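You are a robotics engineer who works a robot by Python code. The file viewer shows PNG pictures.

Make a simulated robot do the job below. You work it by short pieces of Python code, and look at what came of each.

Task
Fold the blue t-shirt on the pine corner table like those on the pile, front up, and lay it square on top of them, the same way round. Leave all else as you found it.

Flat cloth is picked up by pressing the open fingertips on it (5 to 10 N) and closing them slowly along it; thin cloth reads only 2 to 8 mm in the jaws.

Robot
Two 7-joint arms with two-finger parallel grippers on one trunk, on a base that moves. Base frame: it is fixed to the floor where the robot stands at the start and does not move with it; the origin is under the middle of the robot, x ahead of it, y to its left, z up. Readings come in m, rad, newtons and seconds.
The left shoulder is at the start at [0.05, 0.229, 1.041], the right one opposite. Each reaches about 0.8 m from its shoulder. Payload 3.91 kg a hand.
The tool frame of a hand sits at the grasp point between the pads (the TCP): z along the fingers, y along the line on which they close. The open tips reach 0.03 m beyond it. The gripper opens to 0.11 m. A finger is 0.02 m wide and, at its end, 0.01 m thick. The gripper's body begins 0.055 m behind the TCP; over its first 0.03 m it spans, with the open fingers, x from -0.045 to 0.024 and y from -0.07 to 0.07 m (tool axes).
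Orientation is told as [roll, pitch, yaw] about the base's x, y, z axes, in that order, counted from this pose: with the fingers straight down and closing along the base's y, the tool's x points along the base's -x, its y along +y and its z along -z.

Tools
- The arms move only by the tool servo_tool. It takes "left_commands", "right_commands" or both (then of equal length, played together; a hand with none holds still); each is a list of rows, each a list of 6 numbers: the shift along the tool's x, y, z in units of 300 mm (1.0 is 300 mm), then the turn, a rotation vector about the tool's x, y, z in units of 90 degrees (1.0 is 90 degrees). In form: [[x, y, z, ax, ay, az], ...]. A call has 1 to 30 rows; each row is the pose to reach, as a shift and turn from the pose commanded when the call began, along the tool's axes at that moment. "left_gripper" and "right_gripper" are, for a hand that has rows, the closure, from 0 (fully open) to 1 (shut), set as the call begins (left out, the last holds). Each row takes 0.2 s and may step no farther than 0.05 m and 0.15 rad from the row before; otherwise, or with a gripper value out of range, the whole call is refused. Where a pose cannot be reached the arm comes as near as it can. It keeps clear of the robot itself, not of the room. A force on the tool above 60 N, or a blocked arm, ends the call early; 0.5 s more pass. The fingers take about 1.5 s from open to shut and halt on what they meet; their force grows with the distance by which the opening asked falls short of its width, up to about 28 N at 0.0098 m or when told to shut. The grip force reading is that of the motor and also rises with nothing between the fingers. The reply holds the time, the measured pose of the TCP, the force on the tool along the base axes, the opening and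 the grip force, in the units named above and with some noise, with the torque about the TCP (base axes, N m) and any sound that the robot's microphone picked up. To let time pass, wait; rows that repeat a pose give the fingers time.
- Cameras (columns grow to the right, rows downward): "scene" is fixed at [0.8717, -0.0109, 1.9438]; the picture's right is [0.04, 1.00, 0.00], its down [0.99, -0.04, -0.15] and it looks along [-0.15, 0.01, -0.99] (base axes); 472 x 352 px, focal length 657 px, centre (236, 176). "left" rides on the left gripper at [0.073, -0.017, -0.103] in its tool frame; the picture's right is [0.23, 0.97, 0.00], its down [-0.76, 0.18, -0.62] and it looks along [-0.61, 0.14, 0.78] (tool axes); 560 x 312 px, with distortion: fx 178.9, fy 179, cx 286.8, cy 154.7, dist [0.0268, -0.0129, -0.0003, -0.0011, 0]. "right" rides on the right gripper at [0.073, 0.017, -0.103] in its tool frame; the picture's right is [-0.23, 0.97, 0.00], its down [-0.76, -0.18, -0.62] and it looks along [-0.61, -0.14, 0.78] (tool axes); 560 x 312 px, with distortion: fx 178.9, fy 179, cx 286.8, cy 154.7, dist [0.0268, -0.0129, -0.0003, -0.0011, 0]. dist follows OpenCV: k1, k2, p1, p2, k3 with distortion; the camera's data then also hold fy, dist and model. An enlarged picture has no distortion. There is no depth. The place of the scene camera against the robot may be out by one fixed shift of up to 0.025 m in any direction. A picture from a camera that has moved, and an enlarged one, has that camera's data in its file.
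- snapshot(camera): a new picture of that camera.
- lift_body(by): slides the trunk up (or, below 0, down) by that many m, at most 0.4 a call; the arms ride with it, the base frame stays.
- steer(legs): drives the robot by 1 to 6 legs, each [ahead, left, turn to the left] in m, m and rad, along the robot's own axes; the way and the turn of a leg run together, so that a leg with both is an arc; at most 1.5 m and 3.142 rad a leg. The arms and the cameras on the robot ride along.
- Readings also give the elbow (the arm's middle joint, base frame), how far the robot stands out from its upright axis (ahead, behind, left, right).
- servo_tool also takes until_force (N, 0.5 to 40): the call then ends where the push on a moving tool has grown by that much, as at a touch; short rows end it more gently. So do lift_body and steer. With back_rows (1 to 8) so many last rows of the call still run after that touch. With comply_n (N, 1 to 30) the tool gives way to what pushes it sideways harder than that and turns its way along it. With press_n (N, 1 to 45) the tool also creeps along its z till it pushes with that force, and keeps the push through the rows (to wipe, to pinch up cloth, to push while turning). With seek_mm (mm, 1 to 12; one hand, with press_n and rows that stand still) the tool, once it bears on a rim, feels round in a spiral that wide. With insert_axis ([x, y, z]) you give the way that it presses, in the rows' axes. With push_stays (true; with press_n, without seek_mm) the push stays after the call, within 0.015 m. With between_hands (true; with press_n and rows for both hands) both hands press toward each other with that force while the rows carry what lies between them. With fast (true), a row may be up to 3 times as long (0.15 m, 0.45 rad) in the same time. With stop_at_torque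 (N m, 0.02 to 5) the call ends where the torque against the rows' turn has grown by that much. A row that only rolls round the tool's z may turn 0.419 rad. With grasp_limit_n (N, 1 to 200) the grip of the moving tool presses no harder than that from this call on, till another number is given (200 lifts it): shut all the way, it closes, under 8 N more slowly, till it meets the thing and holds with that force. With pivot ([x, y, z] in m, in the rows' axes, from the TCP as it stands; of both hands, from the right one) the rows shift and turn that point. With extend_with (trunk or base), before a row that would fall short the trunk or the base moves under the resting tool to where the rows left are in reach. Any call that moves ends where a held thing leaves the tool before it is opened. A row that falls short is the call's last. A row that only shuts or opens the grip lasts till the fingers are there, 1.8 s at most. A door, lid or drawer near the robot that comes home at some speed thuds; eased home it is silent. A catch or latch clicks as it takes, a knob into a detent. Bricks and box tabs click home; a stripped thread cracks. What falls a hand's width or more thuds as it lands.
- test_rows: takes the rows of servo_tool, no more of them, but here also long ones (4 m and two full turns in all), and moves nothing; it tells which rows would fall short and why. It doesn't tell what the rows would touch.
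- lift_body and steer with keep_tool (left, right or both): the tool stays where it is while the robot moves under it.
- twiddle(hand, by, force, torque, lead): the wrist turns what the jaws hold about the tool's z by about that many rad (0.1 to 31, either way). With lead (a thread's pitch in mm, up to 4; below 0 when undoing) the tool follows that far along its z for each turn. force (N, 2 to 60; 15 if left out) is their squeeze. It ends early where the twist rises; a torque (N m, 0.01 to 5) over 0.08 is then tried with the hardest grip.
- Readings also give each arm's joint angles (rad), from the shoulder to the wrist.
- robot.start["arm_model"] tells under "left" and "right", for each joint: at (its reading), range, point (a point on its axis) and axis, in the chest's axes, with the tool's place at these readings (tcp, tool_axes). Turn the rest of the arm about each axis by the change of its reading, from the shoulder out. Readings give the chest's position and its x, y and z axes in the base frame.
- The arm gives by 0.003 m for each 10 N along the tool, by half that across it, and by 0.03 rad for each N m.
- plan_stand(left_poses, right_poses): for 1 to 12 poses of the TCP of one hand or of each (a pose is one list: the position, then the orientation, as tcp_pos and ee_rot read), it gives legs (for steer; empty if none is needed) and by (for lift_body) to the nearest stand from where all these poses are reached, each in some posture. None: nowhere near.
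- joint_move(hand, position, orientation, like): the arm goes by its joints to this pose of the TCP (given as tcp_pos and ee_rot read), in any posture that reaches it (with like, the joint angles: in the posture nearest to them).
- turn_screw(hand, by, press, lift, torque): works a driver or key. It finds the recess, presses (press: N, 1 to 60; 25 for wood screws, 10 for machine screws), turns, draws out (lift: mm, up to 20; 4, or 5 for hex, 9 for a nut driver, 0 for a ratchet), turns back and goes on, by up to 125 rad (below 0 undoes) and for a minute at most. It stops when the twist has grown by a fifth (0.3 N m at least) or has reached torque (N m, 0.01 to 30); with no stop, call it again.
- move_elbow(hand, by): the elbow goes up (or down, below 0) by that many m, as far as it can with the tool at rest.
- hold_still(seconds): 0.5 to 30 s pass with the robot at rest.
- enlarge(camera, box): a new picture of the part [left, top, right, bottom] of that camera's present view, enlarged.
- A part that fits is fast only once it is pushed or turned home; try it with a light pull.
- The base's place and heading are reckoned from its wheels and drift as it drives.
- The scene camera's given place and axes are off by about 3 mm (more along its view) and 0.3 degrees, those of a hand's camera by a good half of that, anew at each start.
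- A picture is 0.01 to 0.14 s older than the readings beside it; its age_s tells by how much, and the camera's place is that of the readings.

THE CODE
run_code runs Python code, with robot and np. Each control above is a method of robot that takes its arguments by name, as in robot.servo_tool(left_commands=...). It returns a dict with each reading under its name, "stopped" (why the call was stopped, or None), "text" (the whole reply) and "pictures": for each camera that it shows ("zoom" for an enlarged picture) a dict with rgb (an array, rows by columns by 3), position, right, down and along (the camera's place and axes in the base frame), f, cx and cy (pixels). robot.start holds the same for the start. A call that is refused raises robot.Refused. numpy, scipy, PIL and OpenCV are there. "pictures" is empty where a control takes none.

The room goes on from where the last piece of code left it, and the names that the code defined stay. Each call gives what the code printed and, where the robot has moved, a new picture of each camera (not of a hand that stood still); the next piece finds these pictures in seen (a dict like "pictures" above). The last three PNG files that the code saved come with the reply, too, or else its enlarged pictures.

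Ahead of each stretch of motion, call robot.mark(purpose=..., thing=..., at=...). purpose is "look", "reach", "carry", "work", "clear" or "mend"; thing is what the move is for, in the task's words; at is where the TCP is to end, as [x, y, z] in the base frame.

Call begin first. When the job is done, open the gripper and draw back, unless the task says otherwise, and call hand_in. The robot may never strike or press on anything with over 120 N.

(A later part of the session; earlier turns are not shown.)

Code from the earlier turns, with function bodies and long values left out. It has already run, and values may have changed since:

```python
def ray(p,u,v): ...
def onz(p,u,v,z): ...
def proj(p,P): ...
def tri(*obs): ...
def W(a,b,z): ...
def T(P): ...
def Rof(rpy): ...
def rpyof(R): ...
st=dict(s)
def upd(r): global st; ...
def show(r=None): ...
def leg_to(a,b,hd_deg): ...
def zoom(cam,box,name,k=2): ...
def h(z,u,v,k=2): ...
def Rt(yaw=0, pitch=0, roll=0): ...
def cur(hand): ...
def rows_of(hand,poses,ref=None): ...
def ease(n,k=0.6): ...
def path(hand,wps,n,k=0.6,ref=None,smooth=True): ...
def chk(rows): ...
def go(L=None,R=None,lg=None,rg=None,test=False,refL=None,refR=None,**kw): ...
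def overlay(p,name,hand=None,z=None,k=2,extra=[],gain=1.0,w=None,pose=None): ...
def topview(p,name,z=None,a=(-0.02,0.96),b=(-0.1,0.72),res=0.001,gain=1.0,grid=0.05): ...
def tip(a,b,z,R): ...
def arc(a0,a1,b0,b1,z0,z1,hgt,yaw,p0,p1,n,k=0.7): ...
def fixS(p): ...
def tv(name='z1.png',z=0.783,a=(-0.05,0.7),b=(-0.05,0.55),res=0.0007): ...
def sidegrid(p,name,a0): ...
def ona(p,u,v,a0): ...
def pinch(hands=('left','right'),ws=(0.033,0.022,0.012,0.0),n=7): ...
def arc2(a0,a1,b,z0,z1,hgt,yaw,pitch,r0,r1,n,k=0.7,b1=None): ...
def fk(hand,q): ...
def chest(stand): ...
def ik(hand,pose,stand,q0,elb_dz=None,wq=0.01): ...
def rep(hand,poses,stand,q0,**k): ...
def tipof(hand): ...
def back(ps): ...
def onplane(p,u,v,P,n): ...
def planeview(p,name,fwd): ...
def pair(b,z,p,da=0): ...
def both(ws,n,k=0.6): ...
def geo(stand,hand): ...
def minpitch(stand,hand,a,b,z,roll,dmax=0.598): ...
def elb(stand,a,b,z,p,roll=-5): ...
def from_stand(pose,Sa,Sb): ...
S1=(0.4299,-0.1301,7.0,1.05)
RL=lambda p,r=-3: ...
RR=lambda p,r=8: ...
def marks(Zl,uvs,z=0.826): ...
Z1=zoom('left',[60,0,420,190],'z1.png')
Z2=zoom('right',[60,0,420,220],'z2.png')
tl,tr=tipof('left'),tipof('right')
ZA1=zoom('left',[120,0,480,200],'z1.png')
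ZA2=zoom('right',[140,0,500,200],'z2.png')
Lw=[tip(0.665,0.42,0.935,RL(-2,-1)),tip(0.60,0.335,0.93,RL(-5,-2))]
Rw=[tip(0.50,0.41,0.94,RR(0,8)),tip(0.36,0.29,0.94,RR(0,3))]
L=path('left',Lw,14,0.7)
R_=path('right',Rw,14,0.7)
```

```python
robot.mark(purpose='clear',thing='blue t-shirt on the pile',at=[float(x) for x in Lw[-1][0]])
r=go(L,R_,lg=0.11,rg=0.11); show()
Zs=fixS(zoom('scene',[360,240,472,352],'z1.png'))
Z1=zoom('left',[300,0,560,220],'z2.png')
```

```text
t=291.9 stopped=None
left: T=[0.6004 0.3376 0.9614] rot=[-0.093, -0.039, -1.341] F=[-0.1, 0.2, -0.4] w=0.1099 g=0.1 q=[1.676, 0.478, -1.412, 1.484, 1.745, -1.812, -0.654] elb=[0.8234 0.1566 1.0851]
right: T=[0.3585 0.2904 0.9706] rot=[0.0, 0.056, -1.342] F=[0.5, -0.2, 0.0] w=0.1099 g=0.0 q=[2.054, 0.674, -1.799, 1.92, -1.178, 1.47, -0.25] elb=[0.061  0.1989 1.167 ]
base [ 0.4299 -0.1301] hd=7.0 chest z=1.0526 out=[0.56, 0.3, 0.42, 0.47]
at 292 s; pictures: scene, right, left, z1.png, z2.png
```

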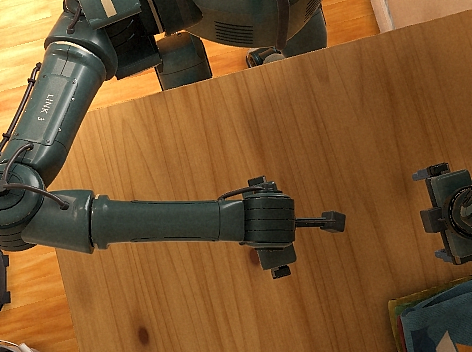

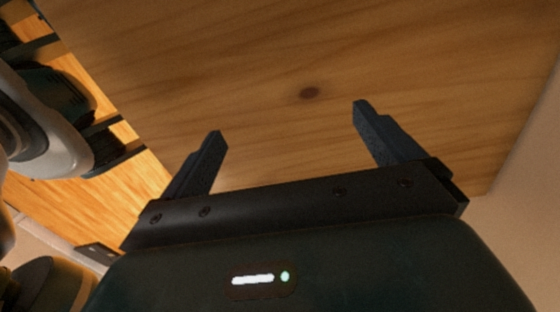

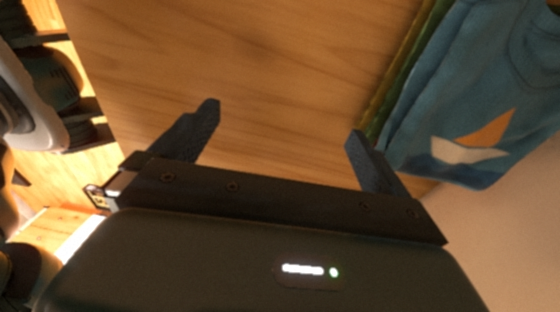

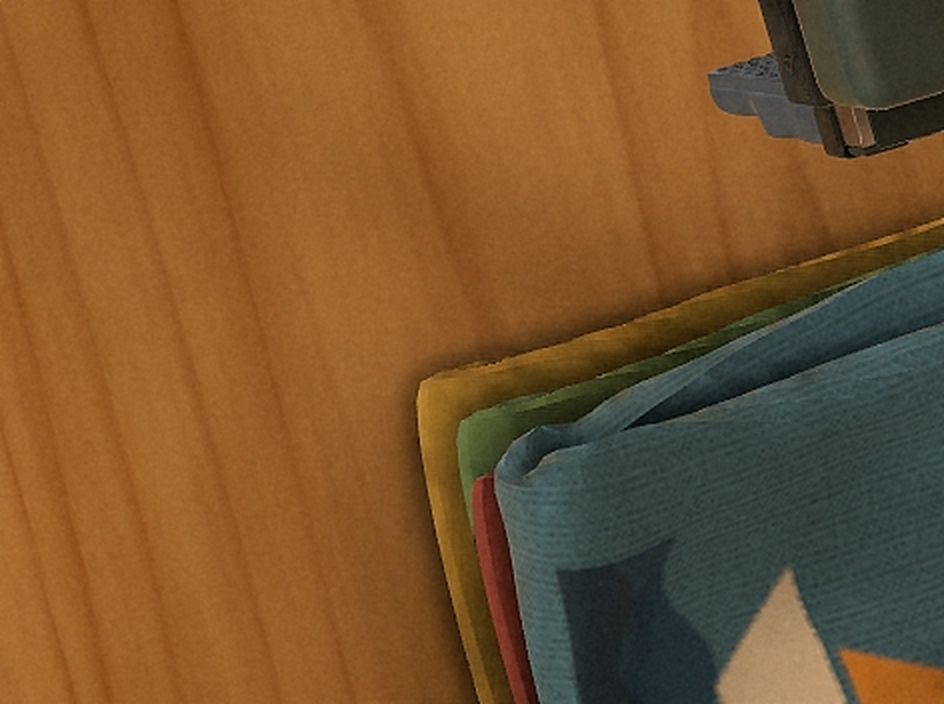

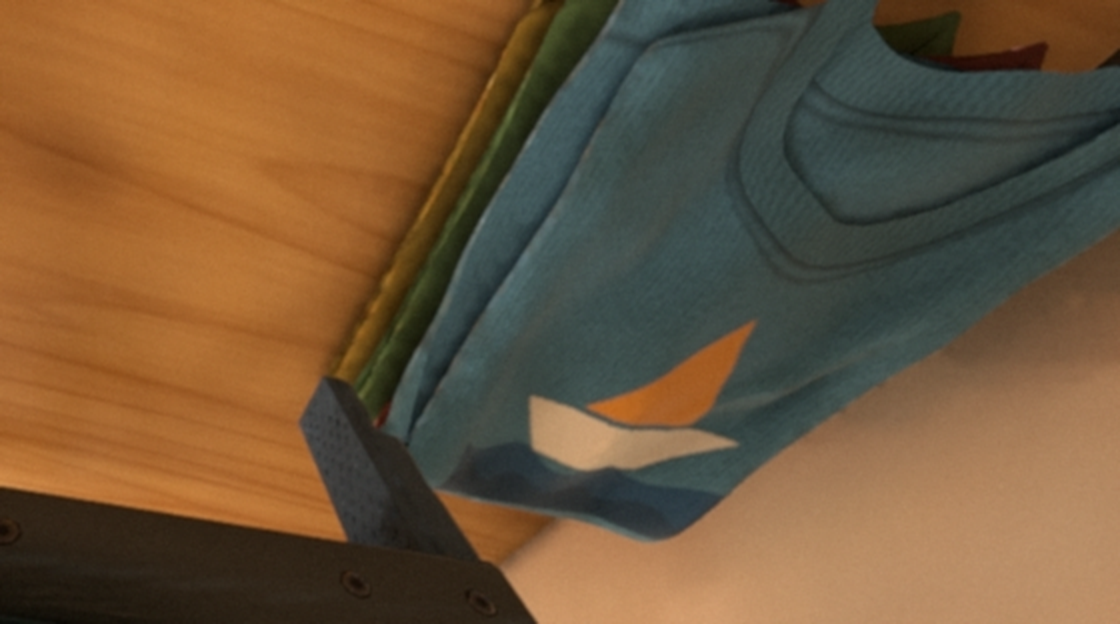

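Request:
hand_in()

```text
Handed in.
```

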